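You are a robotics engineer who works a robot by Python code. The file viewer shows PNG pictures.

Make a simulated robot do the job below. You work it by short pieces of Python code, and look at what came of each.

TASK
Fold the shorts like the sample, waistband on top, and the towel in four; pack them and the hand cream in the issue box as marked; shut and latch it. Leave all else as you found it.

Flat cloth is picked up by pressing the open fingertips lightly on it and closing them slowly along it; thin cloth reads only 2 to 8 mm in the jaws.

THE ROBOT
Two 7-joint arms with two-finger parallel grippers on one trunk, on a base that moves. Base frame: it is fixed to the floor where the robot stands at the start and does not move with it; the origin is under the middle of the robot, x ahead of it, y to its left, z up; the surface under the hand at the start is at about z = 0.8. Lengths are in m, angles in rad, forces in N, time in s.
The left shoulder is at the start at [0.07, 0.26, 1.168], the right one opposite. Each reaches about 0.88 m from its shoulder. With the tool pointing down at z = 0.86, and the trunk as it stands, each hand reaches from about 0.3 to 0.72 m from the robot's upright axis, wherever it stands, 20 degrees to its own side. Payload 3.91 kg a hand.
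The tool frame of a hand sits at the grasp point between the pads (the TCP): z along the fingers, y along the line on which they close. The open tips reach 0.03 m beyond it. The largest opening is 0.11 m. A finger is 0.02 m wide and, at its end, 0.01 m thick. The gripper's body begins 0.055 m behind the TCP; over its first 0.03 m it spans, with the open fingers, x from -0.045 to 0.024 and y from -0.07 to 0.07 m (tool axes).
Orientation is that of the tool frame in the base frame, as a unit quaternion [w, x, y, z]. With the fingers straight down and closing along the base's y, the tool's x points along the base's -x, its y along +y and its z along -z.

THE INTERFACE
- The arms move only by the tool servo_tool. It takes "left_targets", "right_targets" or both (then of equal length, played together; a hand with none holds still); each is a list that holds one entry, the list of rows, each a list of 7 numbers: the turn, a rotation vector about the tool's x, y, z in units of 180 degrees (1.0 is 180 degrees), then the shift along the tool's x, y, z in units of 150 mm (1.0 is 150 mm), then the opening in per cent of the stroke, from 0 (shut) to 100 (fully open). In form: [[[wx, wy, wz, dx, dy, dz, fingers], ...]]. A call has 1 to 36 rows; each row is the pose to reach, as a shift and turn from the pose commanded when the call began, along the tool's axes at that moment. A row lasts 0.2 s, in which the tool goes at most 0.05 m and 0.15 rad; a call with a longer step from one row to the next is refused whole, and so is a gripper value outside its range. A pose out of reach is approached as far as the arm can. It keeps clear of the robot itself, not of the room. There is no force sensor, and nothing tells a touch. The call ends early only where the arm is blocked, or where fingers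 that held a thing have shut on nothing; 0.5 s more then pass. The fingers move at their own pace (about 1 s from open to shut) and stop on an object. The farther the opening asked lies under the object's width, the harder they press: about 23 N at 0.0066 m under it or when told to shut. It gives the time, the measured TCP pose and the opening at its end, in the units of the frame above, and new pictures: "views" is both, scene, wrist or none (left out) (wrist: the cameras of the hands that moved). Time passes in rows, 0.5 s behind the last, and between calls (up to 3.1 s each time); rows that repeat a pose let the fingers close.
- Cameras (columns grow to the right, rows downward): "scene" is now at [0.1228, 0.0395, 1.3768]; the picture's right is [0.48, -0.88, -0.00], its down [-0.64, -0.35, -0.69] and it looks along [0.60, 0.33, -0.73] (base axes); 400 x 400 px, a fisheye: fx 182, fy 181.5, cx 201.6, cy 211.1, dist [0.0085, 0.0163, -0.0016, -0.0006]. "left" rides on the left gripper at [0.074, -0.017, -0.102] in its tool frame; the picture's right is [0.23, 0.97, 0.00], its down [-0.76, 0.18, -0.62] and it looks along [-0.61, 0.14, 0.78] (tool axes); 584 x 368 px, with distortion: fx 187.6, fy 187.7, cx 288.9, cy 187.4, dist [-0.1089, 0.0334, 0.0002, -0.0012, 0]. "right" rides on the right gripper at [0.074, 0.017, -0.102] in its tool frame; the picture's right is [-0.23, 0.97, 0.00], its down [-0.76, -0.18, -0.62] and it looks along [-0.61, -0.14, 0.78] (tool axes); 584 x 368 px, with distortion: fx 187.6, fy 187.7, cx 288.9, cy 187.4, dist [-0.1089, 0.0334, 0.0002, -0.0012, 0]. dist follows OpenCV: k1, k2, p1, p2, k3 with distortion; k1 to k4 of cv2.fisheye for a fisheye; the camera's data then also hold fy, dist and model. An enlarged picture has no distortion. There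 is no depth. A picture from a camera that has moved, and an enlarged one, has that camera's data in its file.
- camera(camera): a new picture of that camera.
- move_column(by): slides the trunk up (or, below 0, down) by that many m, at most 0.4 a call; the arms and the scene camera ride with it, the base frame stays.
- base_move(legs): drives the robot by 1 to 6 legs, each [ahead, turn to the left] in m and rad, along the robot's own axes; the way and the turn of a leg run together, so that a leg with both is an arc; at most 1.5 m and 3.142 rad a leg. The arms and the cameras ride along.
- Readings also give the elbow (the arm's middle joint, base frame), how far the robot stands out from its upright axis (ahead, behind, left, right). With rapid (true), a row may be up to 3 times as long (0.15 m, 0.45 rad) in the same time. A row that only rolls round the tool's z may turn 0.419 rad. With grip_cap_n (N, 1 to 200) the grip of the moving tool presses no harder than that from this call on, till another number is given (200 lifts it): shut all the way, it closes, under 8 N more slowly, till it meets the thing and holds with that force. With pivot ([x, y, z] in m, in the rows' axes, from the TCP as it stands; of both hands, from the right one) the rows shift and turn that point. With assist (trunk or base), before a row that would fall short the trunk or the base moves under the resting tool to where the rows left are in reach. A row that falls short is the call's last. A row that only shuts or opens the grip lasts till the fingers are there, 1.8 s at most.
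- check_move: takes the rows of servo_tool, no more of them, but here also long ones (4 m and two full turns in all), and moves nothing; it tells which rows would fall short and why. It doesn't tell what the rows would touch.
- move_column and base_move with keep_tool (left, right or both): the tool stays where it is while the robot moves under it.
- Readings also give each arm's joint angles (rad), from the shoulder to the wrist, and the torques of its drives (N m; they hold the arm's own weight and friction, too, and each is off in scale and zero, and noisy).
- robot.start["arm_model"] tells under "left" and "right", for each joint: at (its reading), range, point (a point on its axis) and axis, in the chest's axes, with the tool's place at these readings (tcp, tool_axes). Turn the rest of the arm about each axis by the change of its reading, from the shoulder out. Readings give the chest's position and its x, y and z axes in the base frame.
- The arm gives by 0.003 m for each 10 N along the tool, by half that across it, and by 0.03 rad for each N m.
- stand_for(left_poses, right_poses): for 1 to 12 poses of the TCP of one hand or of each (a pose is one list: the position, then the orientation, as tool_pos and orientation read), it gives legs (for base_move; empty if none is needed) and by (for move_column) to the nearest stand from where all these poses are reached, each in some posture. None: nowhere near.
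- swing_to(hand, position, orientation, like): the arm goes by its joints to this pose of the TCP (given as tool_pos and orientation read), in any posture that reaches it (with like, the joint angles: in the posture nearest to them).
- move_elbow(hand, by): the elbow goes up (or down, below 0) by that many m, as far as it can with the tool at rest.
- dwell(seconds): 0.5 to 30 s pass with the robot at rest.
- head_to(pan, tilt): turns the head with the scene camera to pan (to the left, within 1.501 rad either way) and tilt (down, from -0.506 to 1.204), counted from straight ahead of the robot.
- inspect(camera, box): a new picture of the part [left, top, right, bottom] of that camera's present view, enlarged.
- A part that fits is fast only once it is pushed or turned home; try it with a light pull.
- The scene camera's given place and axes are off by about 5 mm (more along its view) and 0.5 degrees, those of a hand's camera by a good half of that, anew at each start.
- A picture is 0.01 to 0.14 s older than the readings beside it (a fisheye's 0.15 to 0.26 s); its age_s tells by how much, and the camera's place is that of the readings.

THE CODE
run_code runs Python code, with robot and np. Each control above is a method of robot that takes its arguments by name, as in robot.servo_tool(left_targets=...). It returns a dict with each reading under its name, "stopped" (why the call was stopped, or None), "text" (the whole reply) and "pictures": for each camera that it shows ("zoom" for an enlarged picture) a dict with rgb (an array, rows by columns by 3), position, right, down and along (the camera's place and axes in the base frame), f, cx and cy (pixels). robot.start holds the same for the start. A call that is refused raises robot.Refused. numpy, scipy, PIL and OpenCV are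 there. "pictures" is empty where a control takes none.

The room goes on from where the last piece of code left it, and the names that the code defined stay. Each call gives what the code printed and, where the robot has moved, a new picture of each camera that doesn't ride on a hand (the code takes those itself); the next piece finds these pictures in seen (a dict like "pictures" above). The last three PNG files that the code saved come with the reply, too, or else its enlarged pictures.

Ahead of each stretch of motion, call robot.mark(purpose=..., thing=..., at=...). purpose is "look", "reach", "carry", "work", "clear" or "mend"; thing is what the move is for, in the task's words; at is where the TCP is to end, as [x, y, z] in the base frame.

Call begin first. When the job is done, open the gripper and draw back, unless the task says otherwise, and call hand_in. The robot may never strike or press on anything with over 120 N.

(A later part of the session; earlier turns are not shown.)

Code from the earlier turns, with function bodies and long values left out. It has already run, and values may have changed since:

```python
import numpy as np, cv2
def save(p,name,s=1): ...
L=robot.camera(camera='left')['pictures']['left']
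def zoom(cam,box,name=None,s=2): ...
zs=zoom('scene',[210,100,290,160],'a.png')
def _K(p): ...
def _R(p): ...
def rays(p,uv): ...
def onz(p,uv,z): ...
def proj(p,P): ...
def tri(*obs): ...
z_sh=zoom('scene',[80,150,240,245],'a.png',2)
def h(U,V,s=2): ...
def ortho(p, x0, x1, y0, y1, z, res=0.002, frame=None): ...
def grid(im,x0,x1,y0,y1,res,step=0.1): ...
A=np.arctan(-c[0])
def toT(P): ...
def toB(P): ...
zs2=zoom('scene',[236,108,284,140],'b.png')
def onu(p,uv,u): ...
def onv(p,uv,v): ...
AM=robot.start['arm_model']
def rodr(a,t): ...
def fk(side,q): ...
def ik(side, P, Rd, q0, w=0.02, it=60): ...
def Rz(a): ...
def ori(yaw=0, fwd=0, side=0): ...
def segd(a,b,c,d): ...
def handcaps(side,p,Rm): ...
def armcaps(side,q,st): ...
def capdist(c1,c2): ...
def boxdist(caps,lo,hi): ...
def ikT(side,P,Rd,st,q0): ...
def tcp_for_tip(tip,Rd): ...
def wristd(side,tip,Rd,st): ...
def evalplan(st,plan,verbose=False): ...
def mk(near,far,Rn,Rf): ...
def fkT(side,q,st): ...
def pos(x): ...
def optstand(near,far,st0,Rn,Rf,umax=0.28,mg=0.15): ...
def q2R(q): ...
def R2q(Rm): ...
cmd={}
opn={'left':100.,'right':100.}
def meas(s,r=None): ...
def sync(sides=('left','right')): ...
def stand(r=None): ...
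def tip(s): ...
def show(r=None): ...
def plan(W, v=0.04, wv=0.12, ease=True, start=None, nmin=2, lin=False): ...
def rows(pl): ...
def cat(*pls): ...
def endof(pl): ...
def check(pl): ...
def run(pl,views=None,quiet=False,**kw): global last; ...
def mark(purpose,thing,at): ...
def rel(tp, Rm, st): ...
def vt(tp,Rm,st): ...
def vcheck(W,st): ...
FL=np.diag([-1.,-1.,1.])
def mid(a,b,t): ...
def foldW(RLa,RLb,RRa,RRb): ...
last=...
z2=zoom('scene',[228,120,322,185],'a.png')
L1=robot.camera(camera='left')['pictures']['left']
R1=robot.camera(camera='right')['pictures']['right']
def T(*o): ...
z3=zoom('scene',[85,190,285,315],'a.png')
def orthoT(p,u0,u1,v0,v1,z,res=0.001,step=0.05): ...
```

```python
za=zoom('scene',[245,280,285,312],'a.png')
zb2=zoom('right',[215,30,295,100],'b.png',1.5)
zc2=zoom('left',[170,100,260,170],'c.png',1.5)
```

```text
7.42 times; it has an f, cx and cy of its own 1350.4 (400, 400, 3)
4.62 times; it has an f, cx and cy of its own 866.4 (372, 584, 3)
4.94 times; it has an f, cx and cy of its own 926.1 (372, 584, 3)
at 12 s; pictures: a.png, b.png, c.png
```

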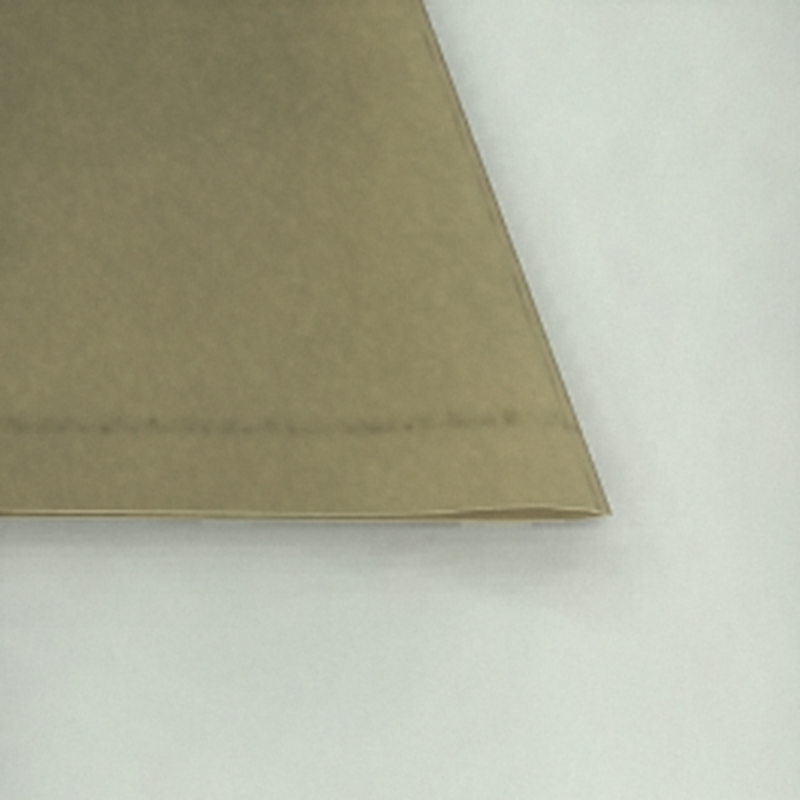

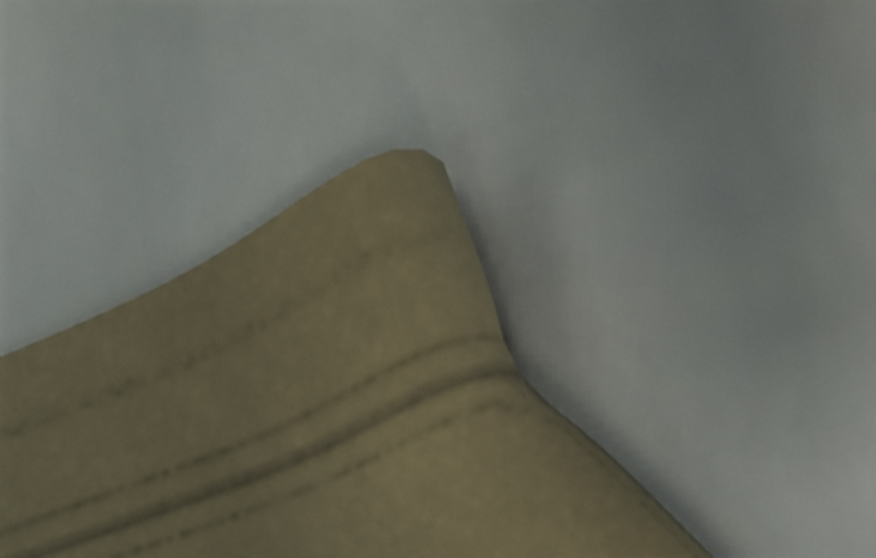

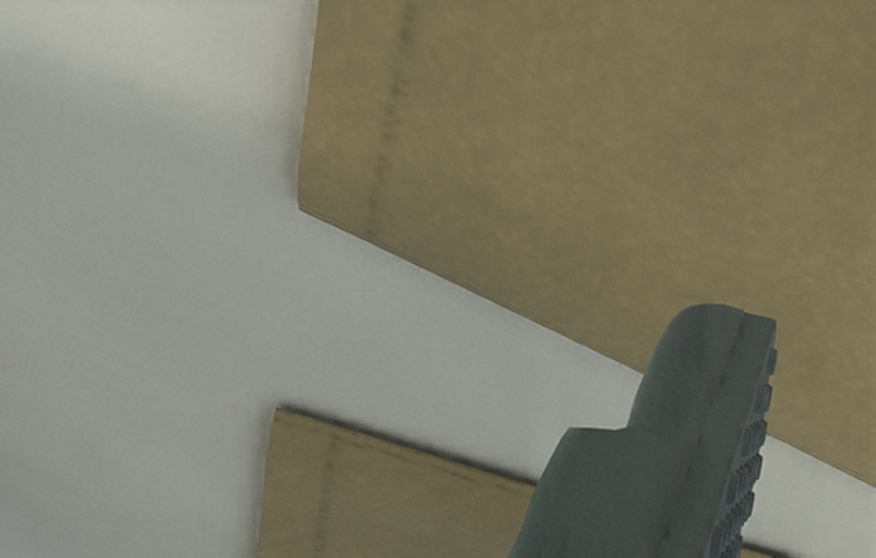

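```python
SHELF=([0.905,-0.355,1.022],[1.26,0.0,1.095])
def clear(pl,boxes=None,verbose=True):
    st=stand(); q={s:np.array(last[s+'_joint angles']) for s in AM}; n=len(next(iter(pl.values()))); o=[]
    for i in range(n):
        caps={}; e=0
        for s in AM:
            if s in pl: q[s],e1,_=ikT(s,pl[s][i][0],pl[s][i][1],st,q[s]); e=max(e,e1)
            caps[s]=armcaps(s,q[s],st)
        o.append([e,capdist(caps['left'],caps['right'])]+[min(boxdist(caps[s],*b) for s in pl) for b in (boxes or [SHELF])])
    o=np.array(o)
    if verbose: print('ik err',o[:,0].max().round(4),'arms',o[:,1].min().round(3),'at',o[:,1].argmin(),'boxes',o[:,2:].min(0).round(3),'at',o[:,2:].argmin(0),'of',n)
    return o
RL1=ori(-97,33); RR1=ori(-6,43)@FL
GL=np.array([0.581,-0.097,0.808]); GR=np.array([1.024,0.033,0.809])
pa=plan({'left':[((0.61,0.15,0.90),RL1,42),(GL+[0,0.02,0.035],None,36),(GL+[0,0,0.012],None,36)],
         'right':[((0.92,0.05,0.852),RR1,44),(GR+[-0.015,0.004,0.022],None,38),(GR+[0,0,0.014],None,38)]})
clear(pa); check(pa)
RL2=ori(-90,35); RR2=ori(15,42,20)@FL
def foldpath(GL,GR,EL,ER,start):
    Lw=[];Rw=[]
    for t in (0.1,0.25,0.5,0.75,0.9,1.0):
        a=np.pi*t; f=(1-np.cos(a))/2; f=0.5*f+0.5*t
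        Lw.append((GL+(EL-GL)*f+[0,0,0.20*np.sin(a)],mid(RL1,RL2,t),None)); Rw.append((GR+(ER-GR)*f+[0,0,0.115*np.sin(a)*(0.75 if t<0.2 else 1)],mid(RR1,RR2,t),None))
    return plan({'left':Lw,'right':Rw},v=0.03,start=start)
pf=foldpath(GL,GR,np.array([0.581,0.52,0.825]),np.array([1.024,0.392,0.825]),endof(pa))
o=clear(cat(pa,pf)); print(o[:,1:].T.round(3)); check(cat(pa,pf))
```

```text
ik err 0.0175 arms 0.071 at 8 boxes [-0.001] at [14] of 15
15 rows: left hand would fall short: row 15 (row 15: the arm would meet the robot's body; short by 0.008 m and 0.0 rad; the last pose is in reach with the trunk moved by -0.5 m; with assist the robot looks for a place from which the rows are in reach)
ik err 0.0175 arms 0.071 at 8 boxes [-0.001] at [14] of 43
[[ 0.291  0.261  0.226  0.184  0.146  0.113  0.087  0.073  0.071  0.08
   0.098  0.12   0.118  0.127  0.134  0.127  0.111  0.11   0.114  0.122
   0.129  0.139  0.145  0.148  0.152  0.158  0.164  0.172  0.18   0.188
   0.197  0.205  0.214  0.223  0.233  0.244  0.254  0.264  0.274  0.284
   0.289  0.292  0.293]
 [ 0.037  0.033  0.029  0.026  0.024  0.022  0.021  0.018  0.014  0.012
   0.012  0.012  0.013  0.003 -0.001 -0.001  0.001  0.003  0.006  0.008
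   0.011  0.017  0.024  0.033  0.043  0.052  0.061  0.069  0.078  0.083
   0.09   0.094  0.099  0.103  0.107  0.111  0.114  0.117  0.121  0.123
   0.127  0.131  0.133]]
43 rows: left hand would fall short: row 13 (row 13: the arm would meet the robot's body; short by 0.008 m and 0.0 rad; another posture of the arm reaches the last pose; with assist the robot looks for a place from which the rows are in reach)
at 12 s; pictures: scene
```

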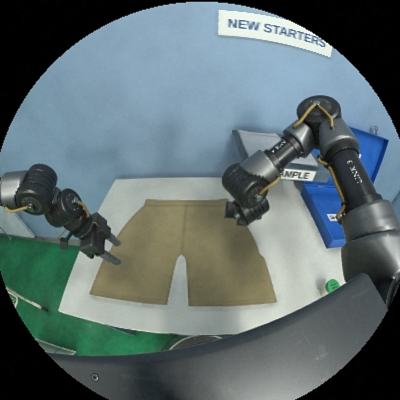

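```python
st0=stand()
def vpl(pl,st):
    return {s:[(*vt(p,Rm,st),o) for p,Rm,o in pl[s]] for s in pl}
def vclear(pl,st):
    q={s:np.array(last[s+'_joint angles']) for s in AM}; n=len(next(iter(pl.values()))); o=[]
    for i in range(n):
        caps={}; e=0
        for s in AM:
            q[s],e1,_=ikT(s,pl[s][i][0],pl[s][i][1],st,q[s]); e=max(e,e1); caps[s]=armcaps(s,q[s],st)
        o.append([e,capdist(caps['left'],caps['right'])]+[boxdist([c],*SHELF) for c in caps['right'][:5]])
    o=np.array(o); print('   err',o[:,0].max().round(3),'arms',o[:,1].min().round(3),'shelf',o[:,2:].min(0).round(3))
for tl,tr,yr,dh,dz in ((42,52,-6,0,0),(40,50,-10,0,-0.07),(36,50,-10,-0.1,0),(36,50,-10,-0.1,-0.07),(36,52,-15,-0.07,0)):
    RL1=ori(-100,tl); RR1=ori(yr,tr)@FL
    pa=plan({'left':[((0.61,0.15,0.90),RL1,42),(GL+[0,0.02,0.035],None,36),(GL+[0,0,0.0],None,36)],
         'right':[((0.92,0.05,0.852),RR1,44),(GR+[-0.015,0.004,0.022],None,38),(GR+[0,0,0.0],None,38)]})
    pf=foldpath(GL,GR,np.array([0.581,0.52,0.825]),np.array([1.024,0.392,0.825]),endof(pa))
    st=st0+[0,0,dh,dz]; print(tl,tr,yr,dh,dz); vclear(cat(pa,pf),st); check(vpl(cat(pa,pf),st))
```

```text
42 52 -6 0 0
   err 0.0 arms 0.049 shelf [0.088 0.021 0.039 0.048 0.019]
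43 rows: every row is in reach
40 50 -10 0 -0.07
   err 0.0 arms 0.05 shelf [0.081 0.02  0.043 0.049 0.02 ]
43 rows: every row is in reach
36 50 -10 -0.1 0
   err 0.004 arms 0.048 shelf [0.103 0.025 0.043 0.049 0.02 ]
43 rows: every row is in reach
36 50 -10 -0.1 -0.07
   err 0.0 arms 0.048 shelf [0.098 0.025 0.043 0.049 0.02 ]
43 rows: every row is in reach
36 52 -15 -0.07 0
   err 0.0 arms 0.039 shelf [0.098 0.033 0.055 0.055 0.027]
43 rows: every row is in reach
at 12 s; pictures: scene
```

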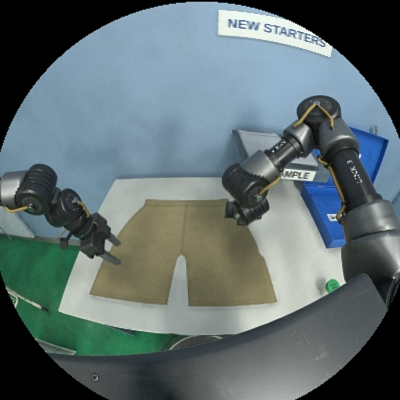

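```python
RL1=ori(-100,41); RR1=ori(-14,51)@FL
GL=np.array([0.582,-0.098,0.809]); GR=np.array([1.025,0.032,0.810])
pa=plan({'left':[((0.61,0.15,0.90),RL1,42),(GL+[0,0.02,0.035],None,36),(GL+[0,0,0.010],None,36)],
         'right':[((0.92,0.06,0.852),RR1,44),(GR+[-0.015,0.006,0.02],None,38),(GR+[0,0,0.013],None,38)]})
vclear(pa,stand()); r=check(pa)
if 'every row' in r['text']:
    mark('reach','shorts',tcp_for_tip(GL,RL1))
    r=run(pa,views='wrist'); L2=r['pictures']['left']; R2=r['pictures']['right']; save(L2,'a.png',2); save(R2,'b.png',2)
    for s in AM: print(s,boxdist(armcaps(s,last[s+'_joint angles'],stand()),*SHELF))
```

```text
err 0.0 arms 0.04 shelf [0.096 0.024 0.057 0.088 0.028]
15 rows: every row is in reach
t 15.5 stopped None stand [0.281  0.1229 0.2548 1.1684]
  left tip [ 0.5812 -0.0983  0.8189] err [-0.7 -0.3 -0. ] z [-0.12 -0.64 -0.76] y [ 0.98 -0.18 -0.  ] w 0.0389 el [0.65 0.32 1.11]
    q [ 1.42 -0.38 -1.9   1.64 -0.6  -0.14  1.48] tq [17.11, -0.96, 7.62, 1.43, 1.5, 0.04, 0.1]
  right tip [1.0244 0.0313 0.8244] err [-0.6 -0.6  1.3] z [ 0.76 -0.19 -0.63] y [-0.24 -0.97  0.  ] w 0.0429 el [ 0.79 -0.1   1.17]
    q [ 1.62  0.28 -2.21  1.5  -1.13 -0.79  0.23] tq [24.6, 0.05, 6.16, -2.01, -0.38, -0.9, 0.02]
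left 0.2521262066591219
right 0.020263557672071567
at 16 s; pictures: scene, a.png, b.png
```

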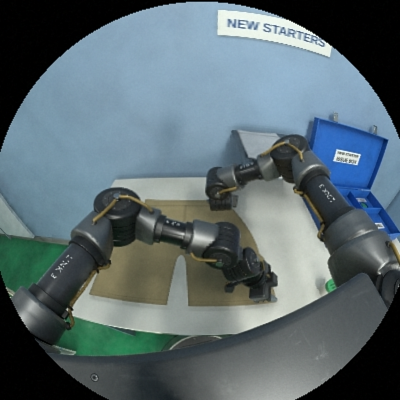

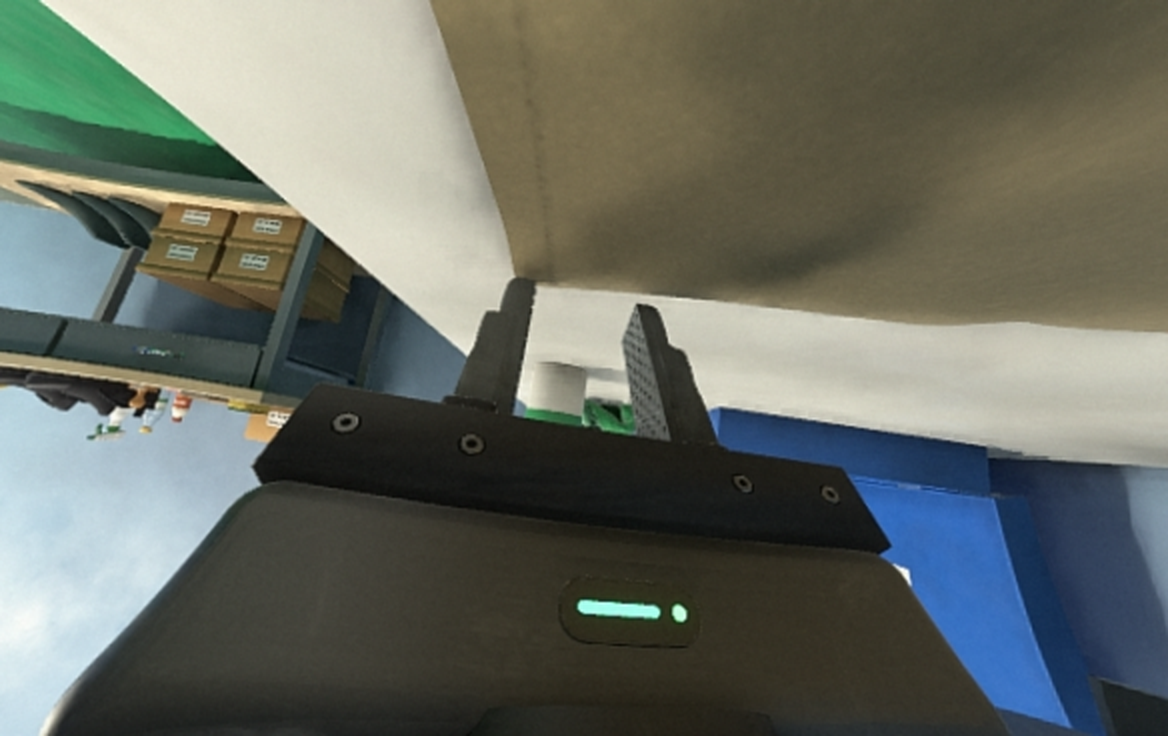

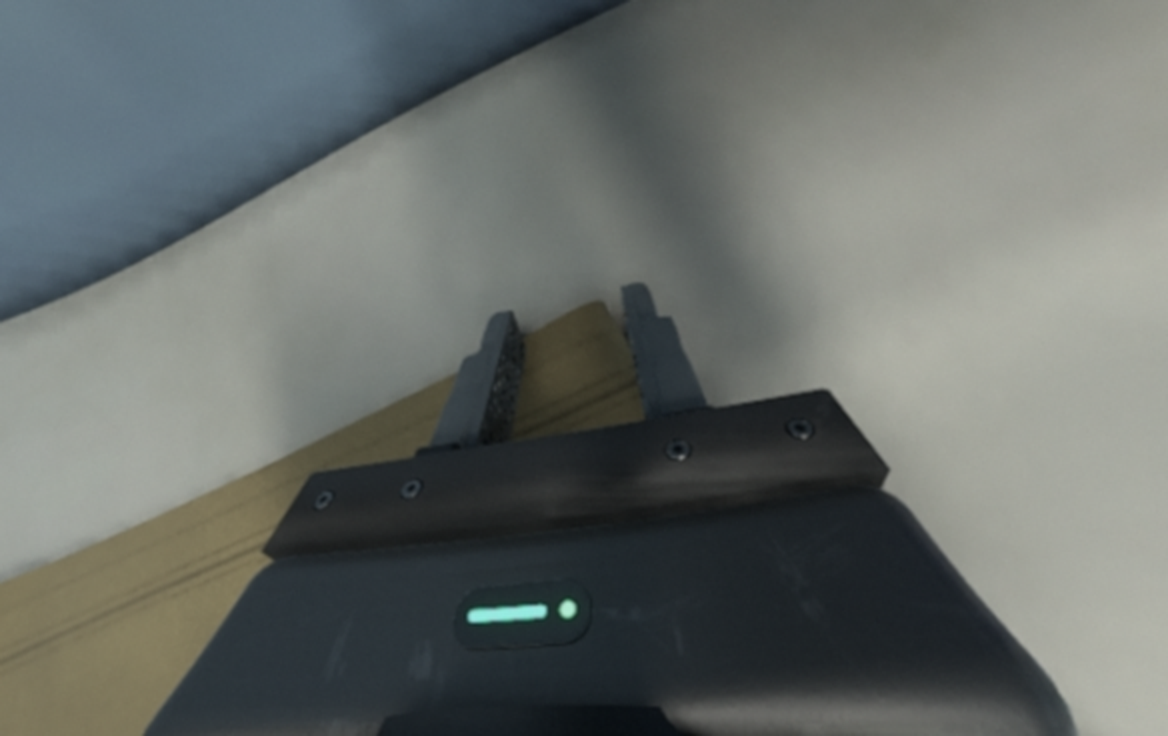

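```python
print('waistR',T((R2,h(603,302)),(R1,h(507,96))))
for zc in (0.796,0.800,0.804,0.808):
    print(zc,'hem',toT(onz(L2,[h(480,160),h(511,262)],zc)).round(4).tolist(),'seam',toT(onz(L2,[h(560,285),h(700,297)],zc)).round(4).tolist(),'L1 hem',toT(onz(L1,[h(392,249),h(384,302),h(376,388)],zc))[:,0].round(4), 'edge',toT(onz(L2,h(200,135),zc))[0].round(4),toT(onz(L1,h(262,140),zc))[0].round(4))
def fingerpts(s,r=None):
    r=r or last; p=np.array(r[s+'_tool_pos']); Rm=q2R(r[s+'_orientation']); w=r[s+'_gripper_width']/2
    return np.array([p+Rm@np.array([x,y,0.03]) for y in (-w,w) for x in (0.01,-0.01)])
print((proj(L2,fingerpts('left'))*2+.5).round(0)); print((proj(R2,fingerpts('right'))*2+.5).round(0))
zA=zoom('left',[240,120,345,190],'a.png',1.5); zB=zoom('right',[235,125,340,195],'b.png',1.5)
print((proj(zA,fingerpts('left'))*1.5+.25).round(0)); print((proj(zB,fingerpts('right'))*1.5+.25).round(0))
```

```text
waistR (array([1.0312, 0.0203, 0.812 ]), [0.001, 0.001])
0.796 hem [[0.5502, -0.0423, 0.796], [0.5486, -0.103, 0.796]] seam [[0.5694, -0.1202, 0.796], [0.6342, -0.1113, 0.796]] L1 hem [0.5532 0.5522 0.5538] edge 0.4605 0.4645
0.8 hem [[0.5524, -0.0377, 0.8], [0.5508, -0.0951, 0.8]] seam [[0.5705, -0.1114, 0.8], [0.6319, -0.1029, 0.8]] L1 hem [0.5543 0.5533 0.5548] edge 0.4674 0.4671
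0.804 hem [[0.5545, -0.033, 0.804], [0.553, -0.0872, 0.804]] seam [[0.5716, -0.1025, 0.804], [0.6295, -0.0945, 0.804]] L1 hem [0.5553 0.5543 0.5558] edge 0.4743 0.4696
0.808 hem [[0.5566, -0.0283, 0.808], [0.5552, -0.0793, 0.808]] seam [[0.5727, -0.0937, 0.808], [0.6272, -0.0862, 0.808]] L1 hem [0.5563 0.5554 0.5568] edge 0.4812 0.4721
[[533. 285.]
 [526. 329.]
 [630. 306.]
 [616. 346.]]
[[521. 307.]
 [536. 348.]
 [629. 284.]
 [636. 328.]]
5.20 times; it has an f, cx and cy of its own 975.2 (372, 584, 3)
5.21 times; it has an f, cx and cy of its own 978.1 (372, 584, 3)
[[232. 184.]
 [203. 355.]
 [611. 265.]
 [555. 424.]]
[[223. 229.]
 [282. 390.]
 [647. 138.]
 [675. 312.]]
at 16 s; pictures: a.png, b.png
```

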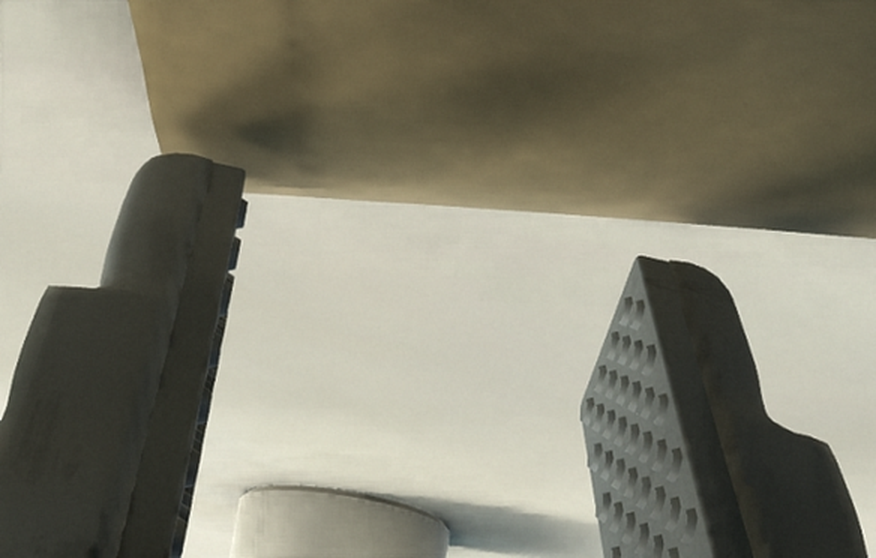

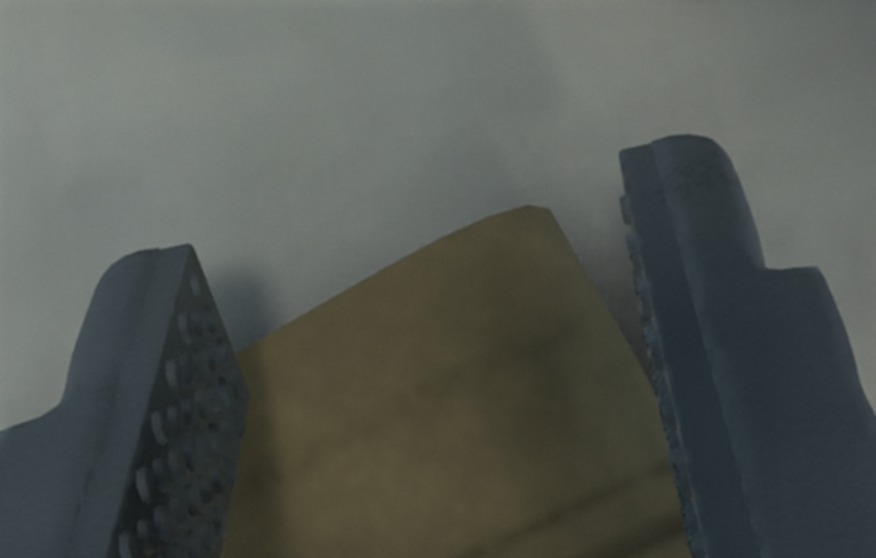

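```python
def jac(s,r=None):
    r=r or last; q=np.array(r[s+'_joint angles']); p,Rm,pts,axs=fk(s,q); Rb=Rz(stand(r)[2]); return (Rb@np.cross(axs,p-pts).T), Rb@axs.T
def force(s,r0,r1=None):
    r1=r1 or last; J,_=jac(s,r1); dt=np.array(r1[s+'_joint torques'])-np.array(r0[s+'_joint torques']); return -np.linalg.lstsq(J.T,dt,rcond=None)[0].round(1)
GL=np.array([0.581,-0.096,0.8065]); GR=np.array([1.018,0.033,0.8075])
r0=last
r=run(plan({'left':[(GL,None,None)],'right':[(GR,None,None)]},v=0.008,nmin=3),views='wrist')
for s in AM: print(s,force(s,r0))
save(r['pictures']['left'],'a.png',2); save(r['pictures']['right'],'b.png',2)
```

```text
t 17.0 stopped None stand [0.2802 0.1232 0.2548 1.1691]
  left tip [ 0.5801 -0.0969  0.809 ] err [-0.8 -0.8  2.5] z [-0.12 -0.65 -0.75] y [ 0.98 -0.18 -0.  ] w 0.0389 el [0.65 0.32 1.08]
    q [ 1.34 -0.36 -1.86  1.63 -0.64 -0.16  1.42] tq [14.91, -1.79, 5.1, 1.92, 0.04, 0.17, 0.01]
  right tip [1.0174 0.0329 0.8104] err [-0.8 -0.   2.6] z [ 0.76 -0.19 -0.62] y [-0.24 -0.97 -0.  ] w 0.0418 el [ 0.79 -0.1   1.15]
    q [ 1.56  0.3  -2.15  1.49 -1.15 -0.85  0.22] tq [20.36, 0.66, 5.55, -0.03, -0.26, -0.12, -0.06]
left [2.6 1.2 6.8]
right [5.3 1.5 3.6]
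at 17 s; pictures: scene, a.png, b.png
```

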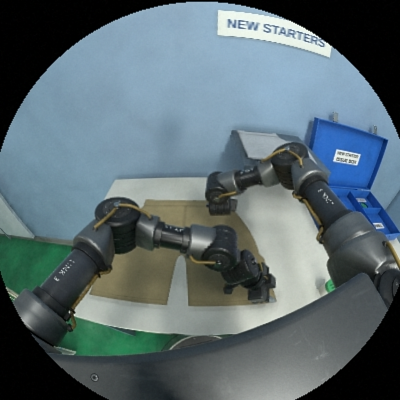

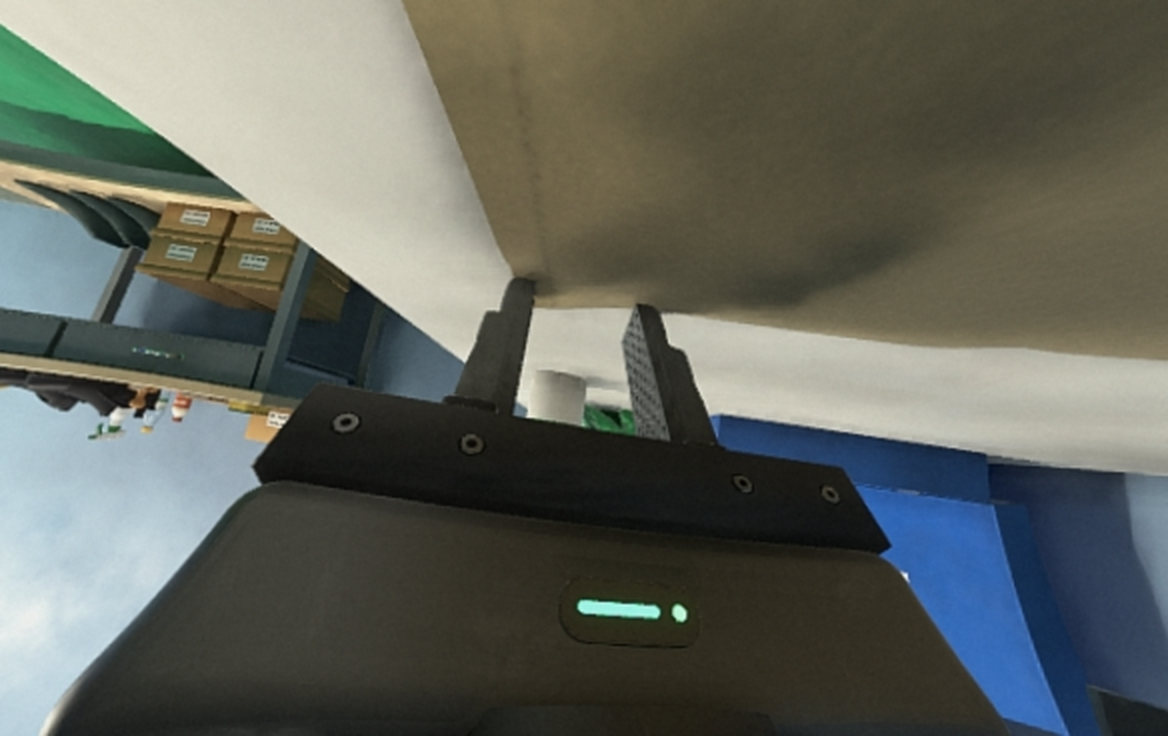

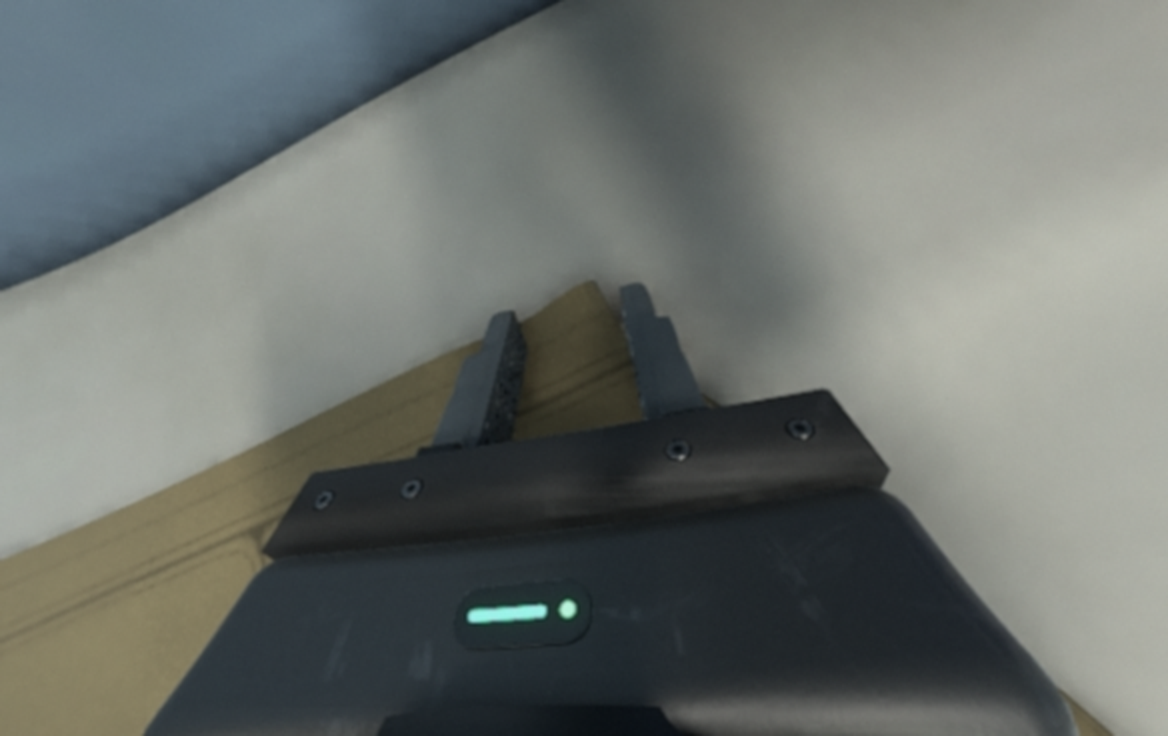

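```python
def grip(sides,to=0,step=5.0,hold=2,dz=0):
    n=int(np.ceil(max(abs(opn[s]-to) for s in sides)/step)); pl={}
    for s in sides:
        oo=list(np.linspace(opn[s],to,n+1)[1:])+[to]*hold
        pl[s]=[(cmd[s][0]+[0,0,dz*min(1,(i+1)/n)],cmd[s][1],o) for i,o in enumerate(oo)]
    return pl
mark('work','shorts',cmd['left'][0])
r=run(grip(['left','right']),views='wrist')
zA=zoom('left',[220,100,365,200],'a.png',1.5); zB=zoom('right',[215,105,360,205],'b.png',1.5)
```

```text
t 25.4 stopped None stand [0.28   0.1234 0.2548 1.1689]
  left tip [ 0.5797 -0.0967  0.8092] err [-1.3 -0.6  2.7] z [-0.11 -0.65 -0.75] y [ 0.99 -0.17  0.  ] w 0.0062 el [0.65 0.32 1.08]
    q [ 1.34 -0.36 -1.86  1.63 -0.65 -0.17  1.42] tq [15.1, -2.69, 6.18, 2.38, 0.78, 0.38, 0.0]
  right tip [1.0164 0.0339 0.8106] err [-1.7  0.9  2.9] z [ 0.76 -0.19 -0.62] y [-0.24 -0.97  0.  ] w 0.007 el [ 0.79 -0.1   1.15]
    q [ 1.57  0.3  -2.15  1.5  -1.15 -0.85  0.21] tq [21.27, 1.55, 5.33, -1.71, -0.25, -0.47, -0.07]
3.58 times; it has an f, cx and cy of its own 672.2 (372, 584, 3)
3.60 times; it has an f, cx and cy of its own 675.7 (372, 584, 3)
at 25 s; pictures: scene, a.png, b.png
```

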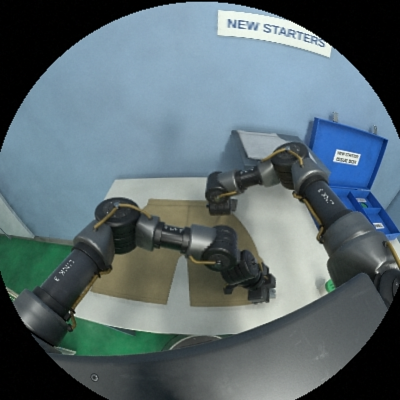

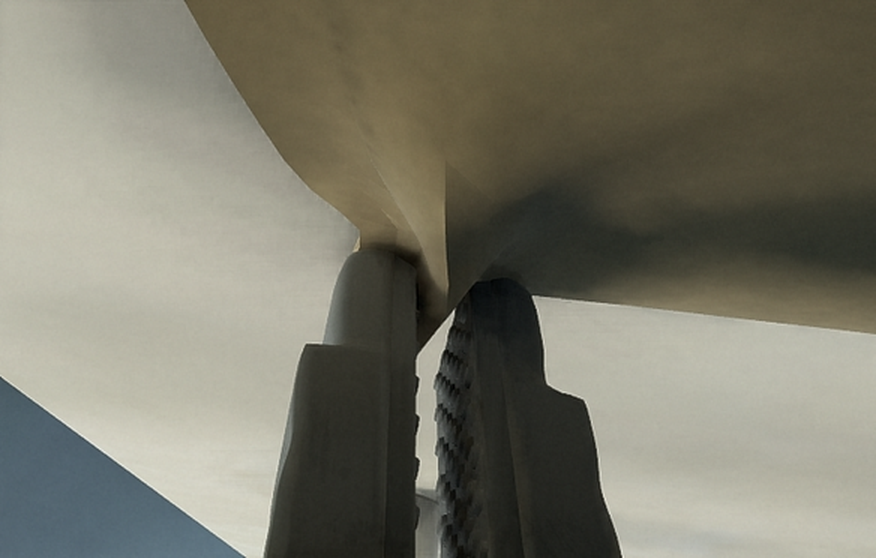

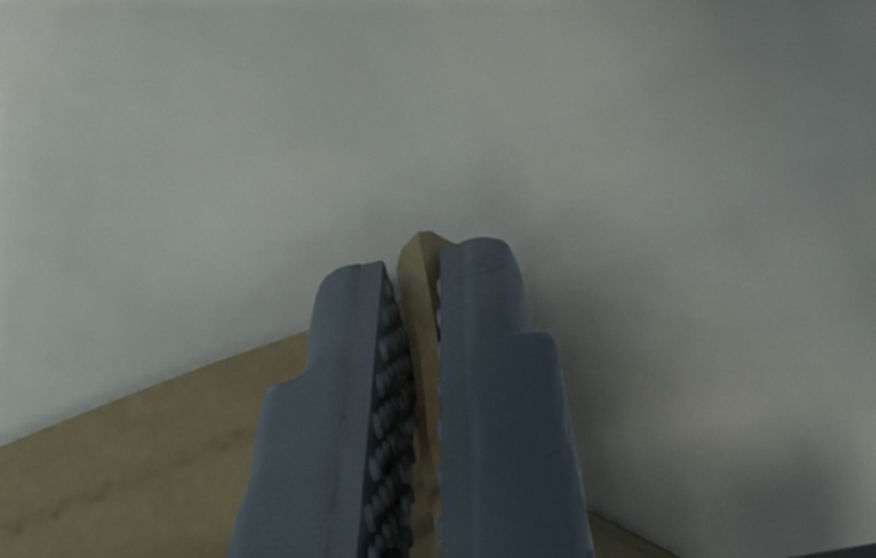

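```python
R3=r['pictures']['right']; save(orthoT(R3,0.92,1.10,-0.05,0.45,0.803,0.0005),'a.png'); save(orthoT(R2,0.92,1.10,-0.05,0.45,0.803,0.0005),'b.png')
RL2=ori(-92,36); RR2=ori(18,55,6)@FL
def foldpath(GL,GR,EL,ER):
    Lw=[];Rw=[]
    for t in (0.08,0.2,0.35,0.5,0.65,0.8,0.92,1.0):
        a=np.pi*t; f=(1-np.cos(a))/2; f=0.7*f+0.3*t
        Lw.append((GL+(EL-GL)*f+[0,0,0.225*np.sin(a)],mid(RL1,RL2,t),None)); Rw.append((GR+(ER-GR)*f+[0,0,0.118*np.sin(a)*min(1,0.45+t*1.6)],mid(RR1,RR2,f),None))
    return plan({'left':Lw,'right':Rw},v=0.03)
EL=np.array([0.581,0.518,0.822]); ER=np.array([1.016,0.376,0.826])
pf=foldpath(GL+[0,0,.002],GR+[0,0,.002],EL,ER); vclear(pf,stand()); check(pf)
print([round(float(np.linalg.norm(a[0]+.03*a[1][:,2]-b[0]-.03*b[1][:,2])),3) for a,b in zip(pf['left'],pf['right'])])
q=np.array(last['left_joint angles'])
for p_,R_,o_ in pf['left']: q,e,_=ikT('left',p_,R_,stand(),q)
print(q,fkT('left',q,stand())[2][3])
```

```text
err 0.0 arms 0.101 shelf [0.066 0.026 0.062 0.057 0.032]
30 rows: every row is in reach
[0.455, 0.455, 0.455, 0.454, 0.454, 0.454, 0.453, 0.452, 0.451, 0.45, 0.449, 0.448, 0.448, 0.448, 0.448, 0.448, 0.449, 0.449, 0.449, 0.45, 0.45, 0.451, 0.452, 0.452, 0.453, 0.454, 0.455, 0.456, 0.457, 0.458]
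[ 1.4412  1.1637 -1.7661  1.9523 -0.9974  0.3925  0.5174] [0.3672 0.7615 1.1401]
at 25 s; pictures: scene, a.png, b.png
```

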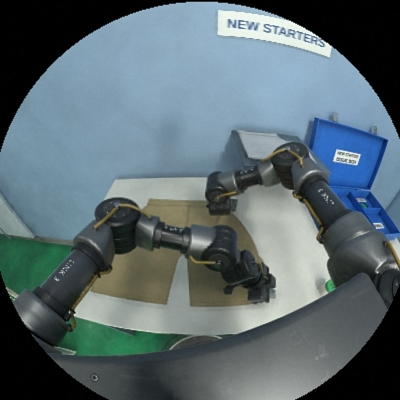

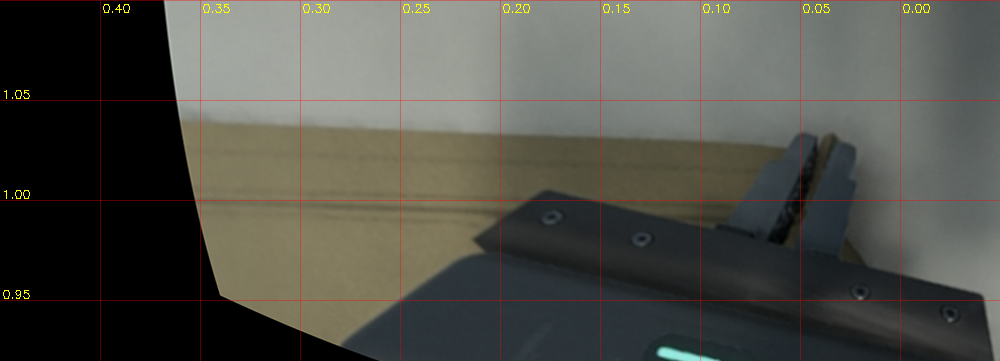

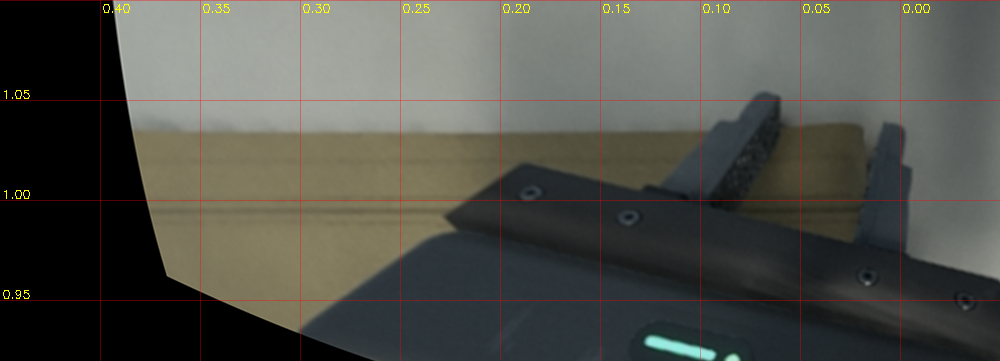

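```python
def cut(pl,a,b): return {s:pl[s][a:b] for s in pl}
Lw=[];Rw=[]; G1=GL+[0,0,.002]; G2=GR+[0,0,.002]; ER=np.array([1.013,0.372,0.826])
for t in (0.08,0.2,0.35,0.5,0.65,0.76,0.85):
    a=np.pi*t; f=(1-np.cos(a))/2; f=0.7*f+0.3*t
    Lw.append((G1+(EL-G1)*f+[0,0,0.225*np.sin(a)],mid(RL1,RL2,t),None)); Rw.append((G2+(ER-G2)*f+[0,0,0.118*np.sin(a)*min(1,0.45+t*1.6)],mid(RR1,RR2,f),None))
pf=plan({'left':Lw,'right':Rw},v=0.03)
mark('work','shorts',tcp_for_tip(EL,RL2))
r=run(pf,views='wrist'); L4=r['pictures']['left']; R4=r['pictures']['right']; save(L4,'a.png',2); save(R4,'b.png',2)
z4=zoom('scene',[60,160,260,320],'c.png')
```

```text
t 31.1 stopped None stand [0.281  0.1231 0.2548 1.1687]
  left tip [0.5799 0.467  0.9238] err [-1.3  0.   0.7] z [-0.03 -0.6  -0.8 ] y [ 1.   -0.05  0.01] w 0.0062 el [0.37 0.76 1.18]
    q [ 1.62  1.16 -1.64  2.18 -1.08  0.47  0.83] tq [14.47, 0.48, 6.49, 0.52, 0.26, 0.69, 0.08]
  right tip [1.0112 0.3441 0.8797] err [-2.2  0.3  1.5] z [ 0.77  0.27 -0.58] y [ 0.26 -0.96 -0.1 ] w 0.0065 el [0.76 0.05 1.17]
    q [ 1.61 -0.11 -2.08  1.11 -0.73 -0.63 -0.34] tq [26.42, 2.64, 6.21, -3.25, 0.67, -1.3, -0.05]
1.45 times; it has an f, cx and cy of its own 263.8 (400, 400, 3)
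at 32 s; pictures: scene, a.png, b.png, c.png
```

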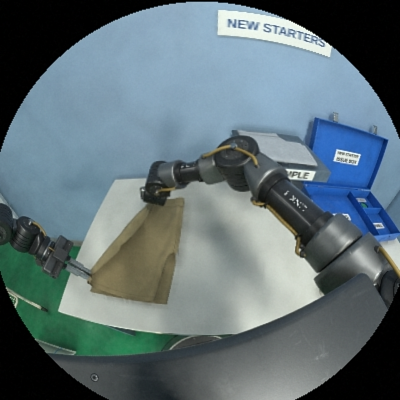

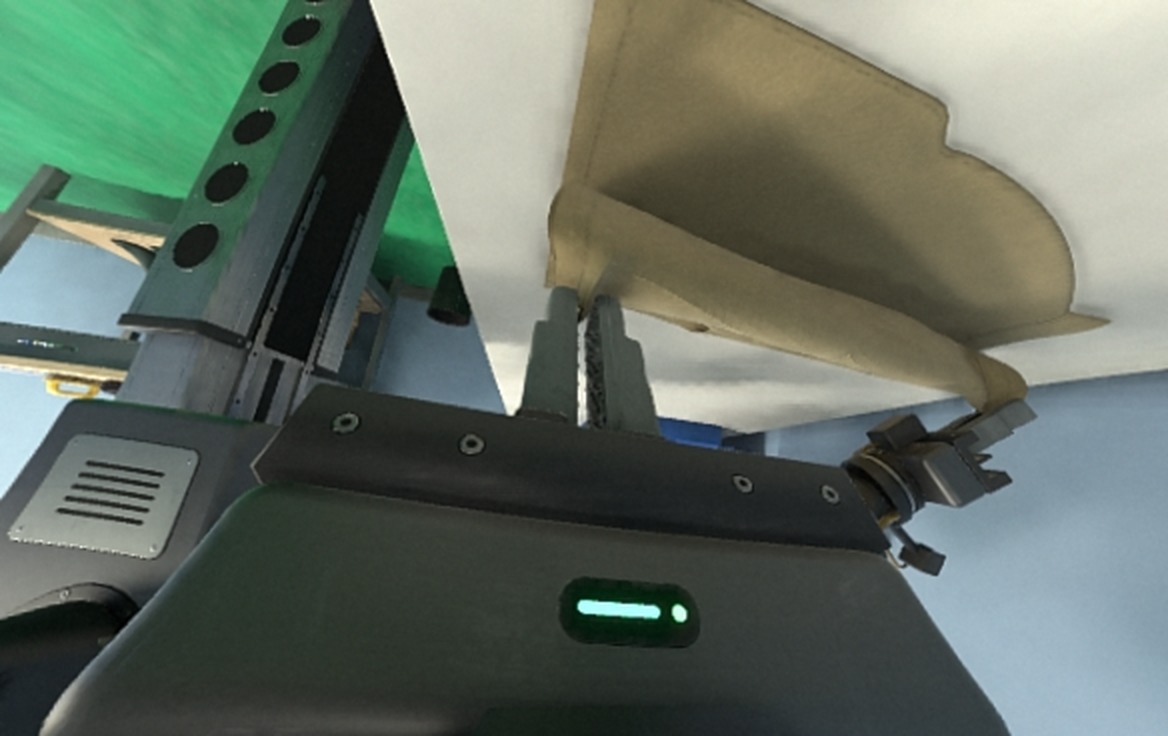

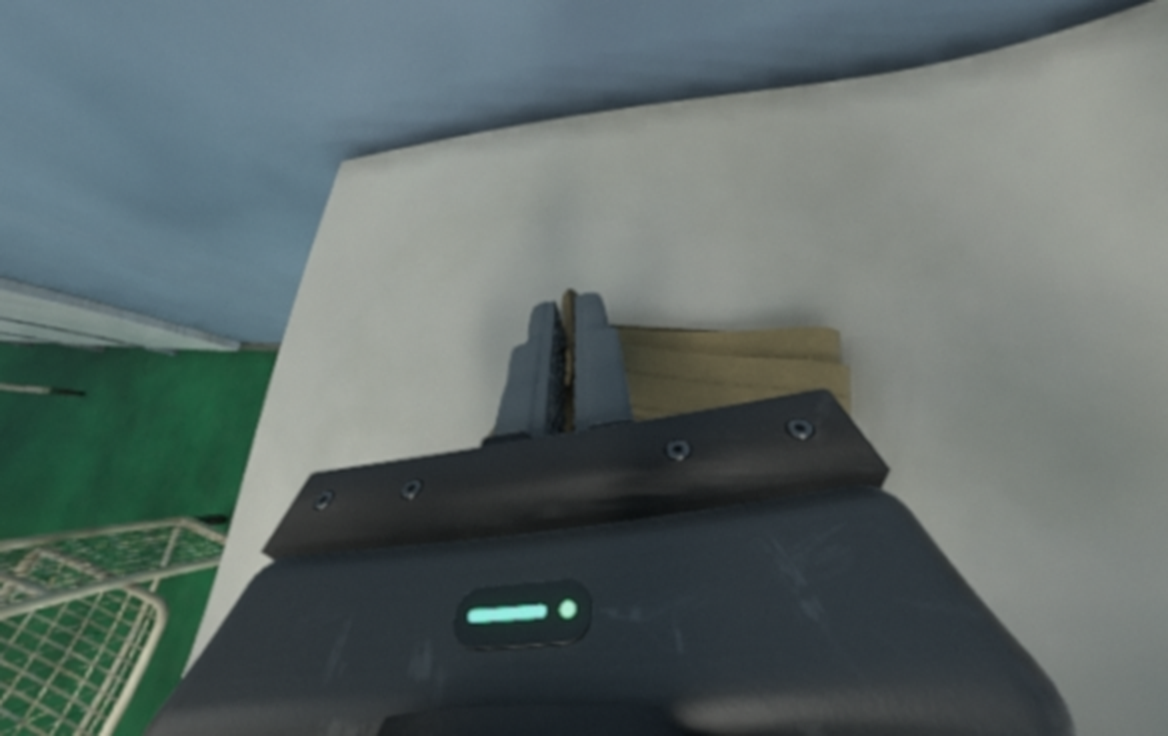

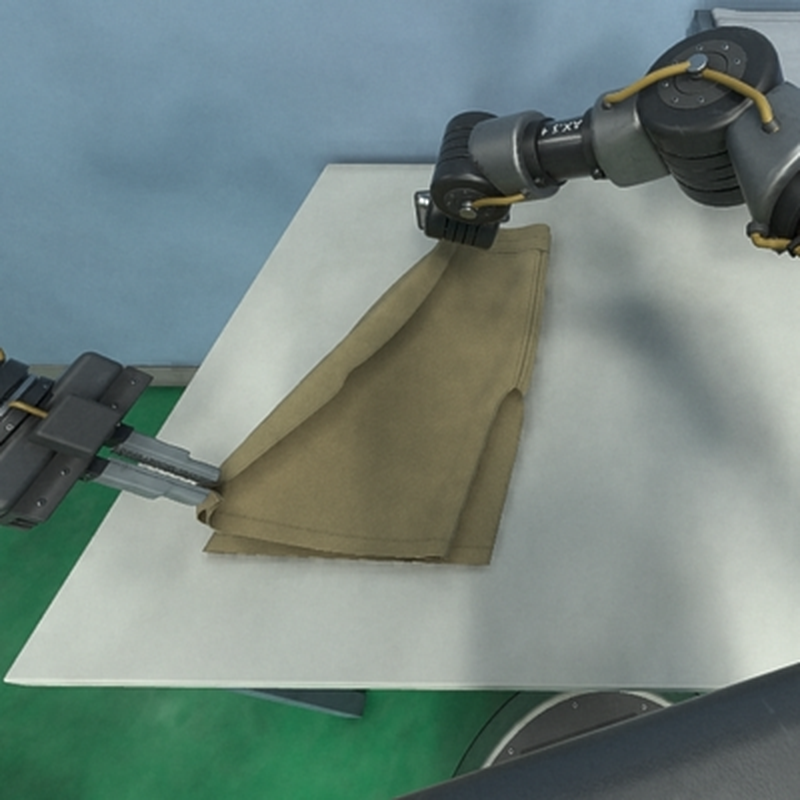

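```python
z5=zoom('scene',[80,225,190,310],'a.png')
zA=zoom('left',[250,60,520,230],'b.png',2)
save(orthoT(z4,0.44,1.12,0.05,0.66,0.803),'c.png')
print('notch',T((z4,h(345,376)),(L4,h(702,327))))
print('top inner',toT(onz(z4,h(443,557),0.806)),'bottom inner',toT(onz(z4,h(490,564),0.802)),'bottom outer',toT(onz(z4,h(203,551),0.802)),'crotch',toT(onz(z4,h(520,390),0.806)))
print('waistL',toT(onz(L4,h(1110,322),0.81)),'notchL',toT(onz(L4,h(946,148),0.802)),'waist fold',toT(onz(R4,h(838,330),0.812)),toT(onz(z4,h(548,226),0.812)))
```

```text
2.68 times; it has an f, cx and cy of its own 488.4 (400, 400, 3)
1.98 times; it has an f, cx and cy of its own 371.2 (372, 584, 3)
notch (array([0.6862, 0.3975, 0.8967]), [0.0245, 0.0245])
top inner [0.567  0.2919 0.806 ] bottom inner [0.5621 0.2456 0.802 ] bottom outer [0.5724 0.5334 0.802 ] crotch [0.7531 0.2369 0.806 ]
waistL [1.025  0.3977 0.81  ] notchL [0.7555 0.491  0.802 ] waist fold [1.0349 0.2271 0.812 ] [1.0486 0.224  0.812 ]
at 32 s; pictures: a.png, b.png, c.png
```

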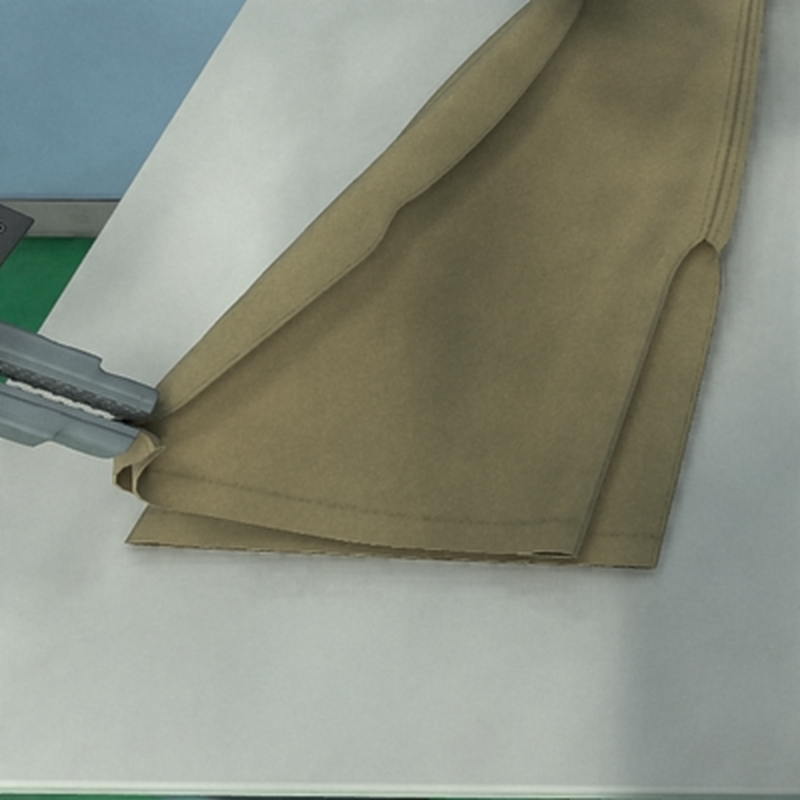

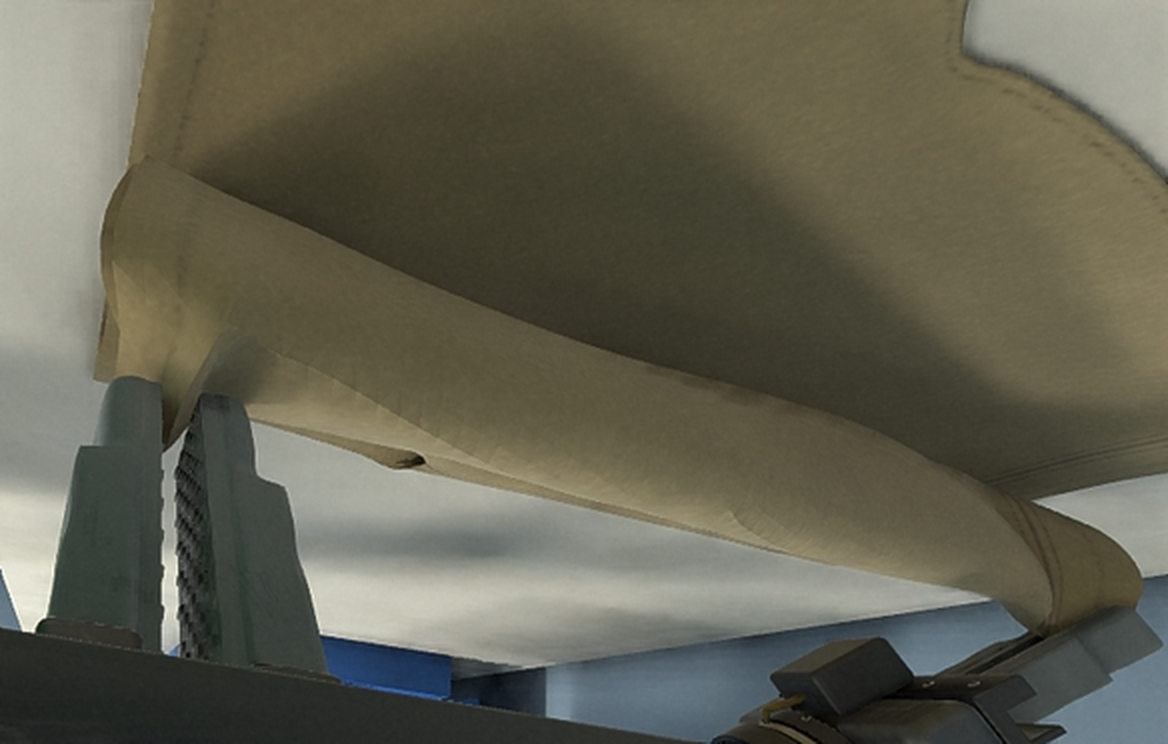

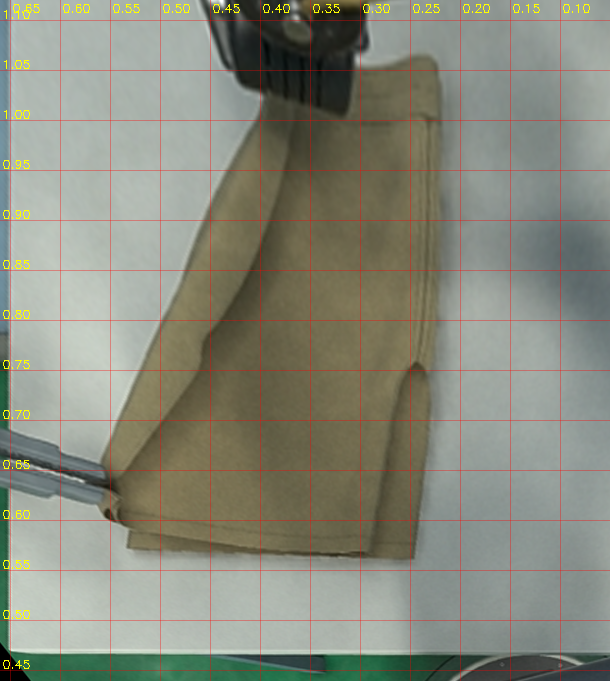

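```python
RLm=ori(-95,48); RL2=ori(-92,47); RRm=ori(0,52,-5)@FL; RR2=ori(8,55,0)@FL
pb=plan({'left':[((0.582,0.36,1.0),ori(-94,42),None),((0.584,0.225,1.03),RLm,None)],
         'right':[((1.013,0.28,0.915),None,None),((1.014,0.205,0.925),RRm,None)]},v=0.035)
pd=plan({'left':[((0.585,0.29,0.975),None,None),((0.586,0.38,0.905),None,None),((0.586,0.455,0.855),RL2,None)],
         'right':[((1.014,0.235,0.895),None,None),((1.013,0.28,0.865),None,None),((1.013,0.318,0.843),RR2,None)]},v=0.03,start=endof(pb))
pl=cat(pb,pd); vclear(pl,stand()); r=check(pl)
if 'every row' in r['text']:
    mark('mend','shorts',pl['left'][-1][0])
    r=run(pl,views='wrist'); L4=r['pictures']['left']; R4=r['pictures']['right']; save(L4,'a.png',2)
    z4=zoom('scene',[70,185,215,320],'b.png'); save(orthoT(z4,0.44,1.12,0.05,0.66,0.803),'c.png')
```

```text
err 0.0 arms 0.14 shelf [0.105 0.085 0.165 0.131 0.172]
22 rows: every row is in reach
t 36.8 stopped None stand [0.2809 0.1232 0.2548 1.1702]
  left tip [0.5849 0.4552 0.8551] err [-1.3  0.2  0. ] z [-0.02 -0.73 -0.68] y [ 1.   -0.03  0.  ] w 0.0062 el [0.37 0.76 1.13]
    q [ 1.39  1.15 -1.71  2.03 -0.86  0.48  0.64] tq [13.86, 2.85, 6.25, 2.3, 0.57, 0.73, 0.08]
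  right tip [1.0114 0.318  0.8442] err [-1.7 -0.   1.1] z [ 0.81  0.11 -0.57] y [ 0.14 -0.99  0.  ] w 0.0062 el [0.74 0.08 1.14]
    q [ 1.53 -0.19 -2.12  1.   -0.87 -0.69 -0.26] tq [25.65, 1.1, 5.66, -2.73, 0.31, -1.0, -0.04]
2.00 times; it has an f, cx and cy of its own 363.3 (400, 400, 3)
at 38 s; pictures: scene, a.png, b.png, c.png
```

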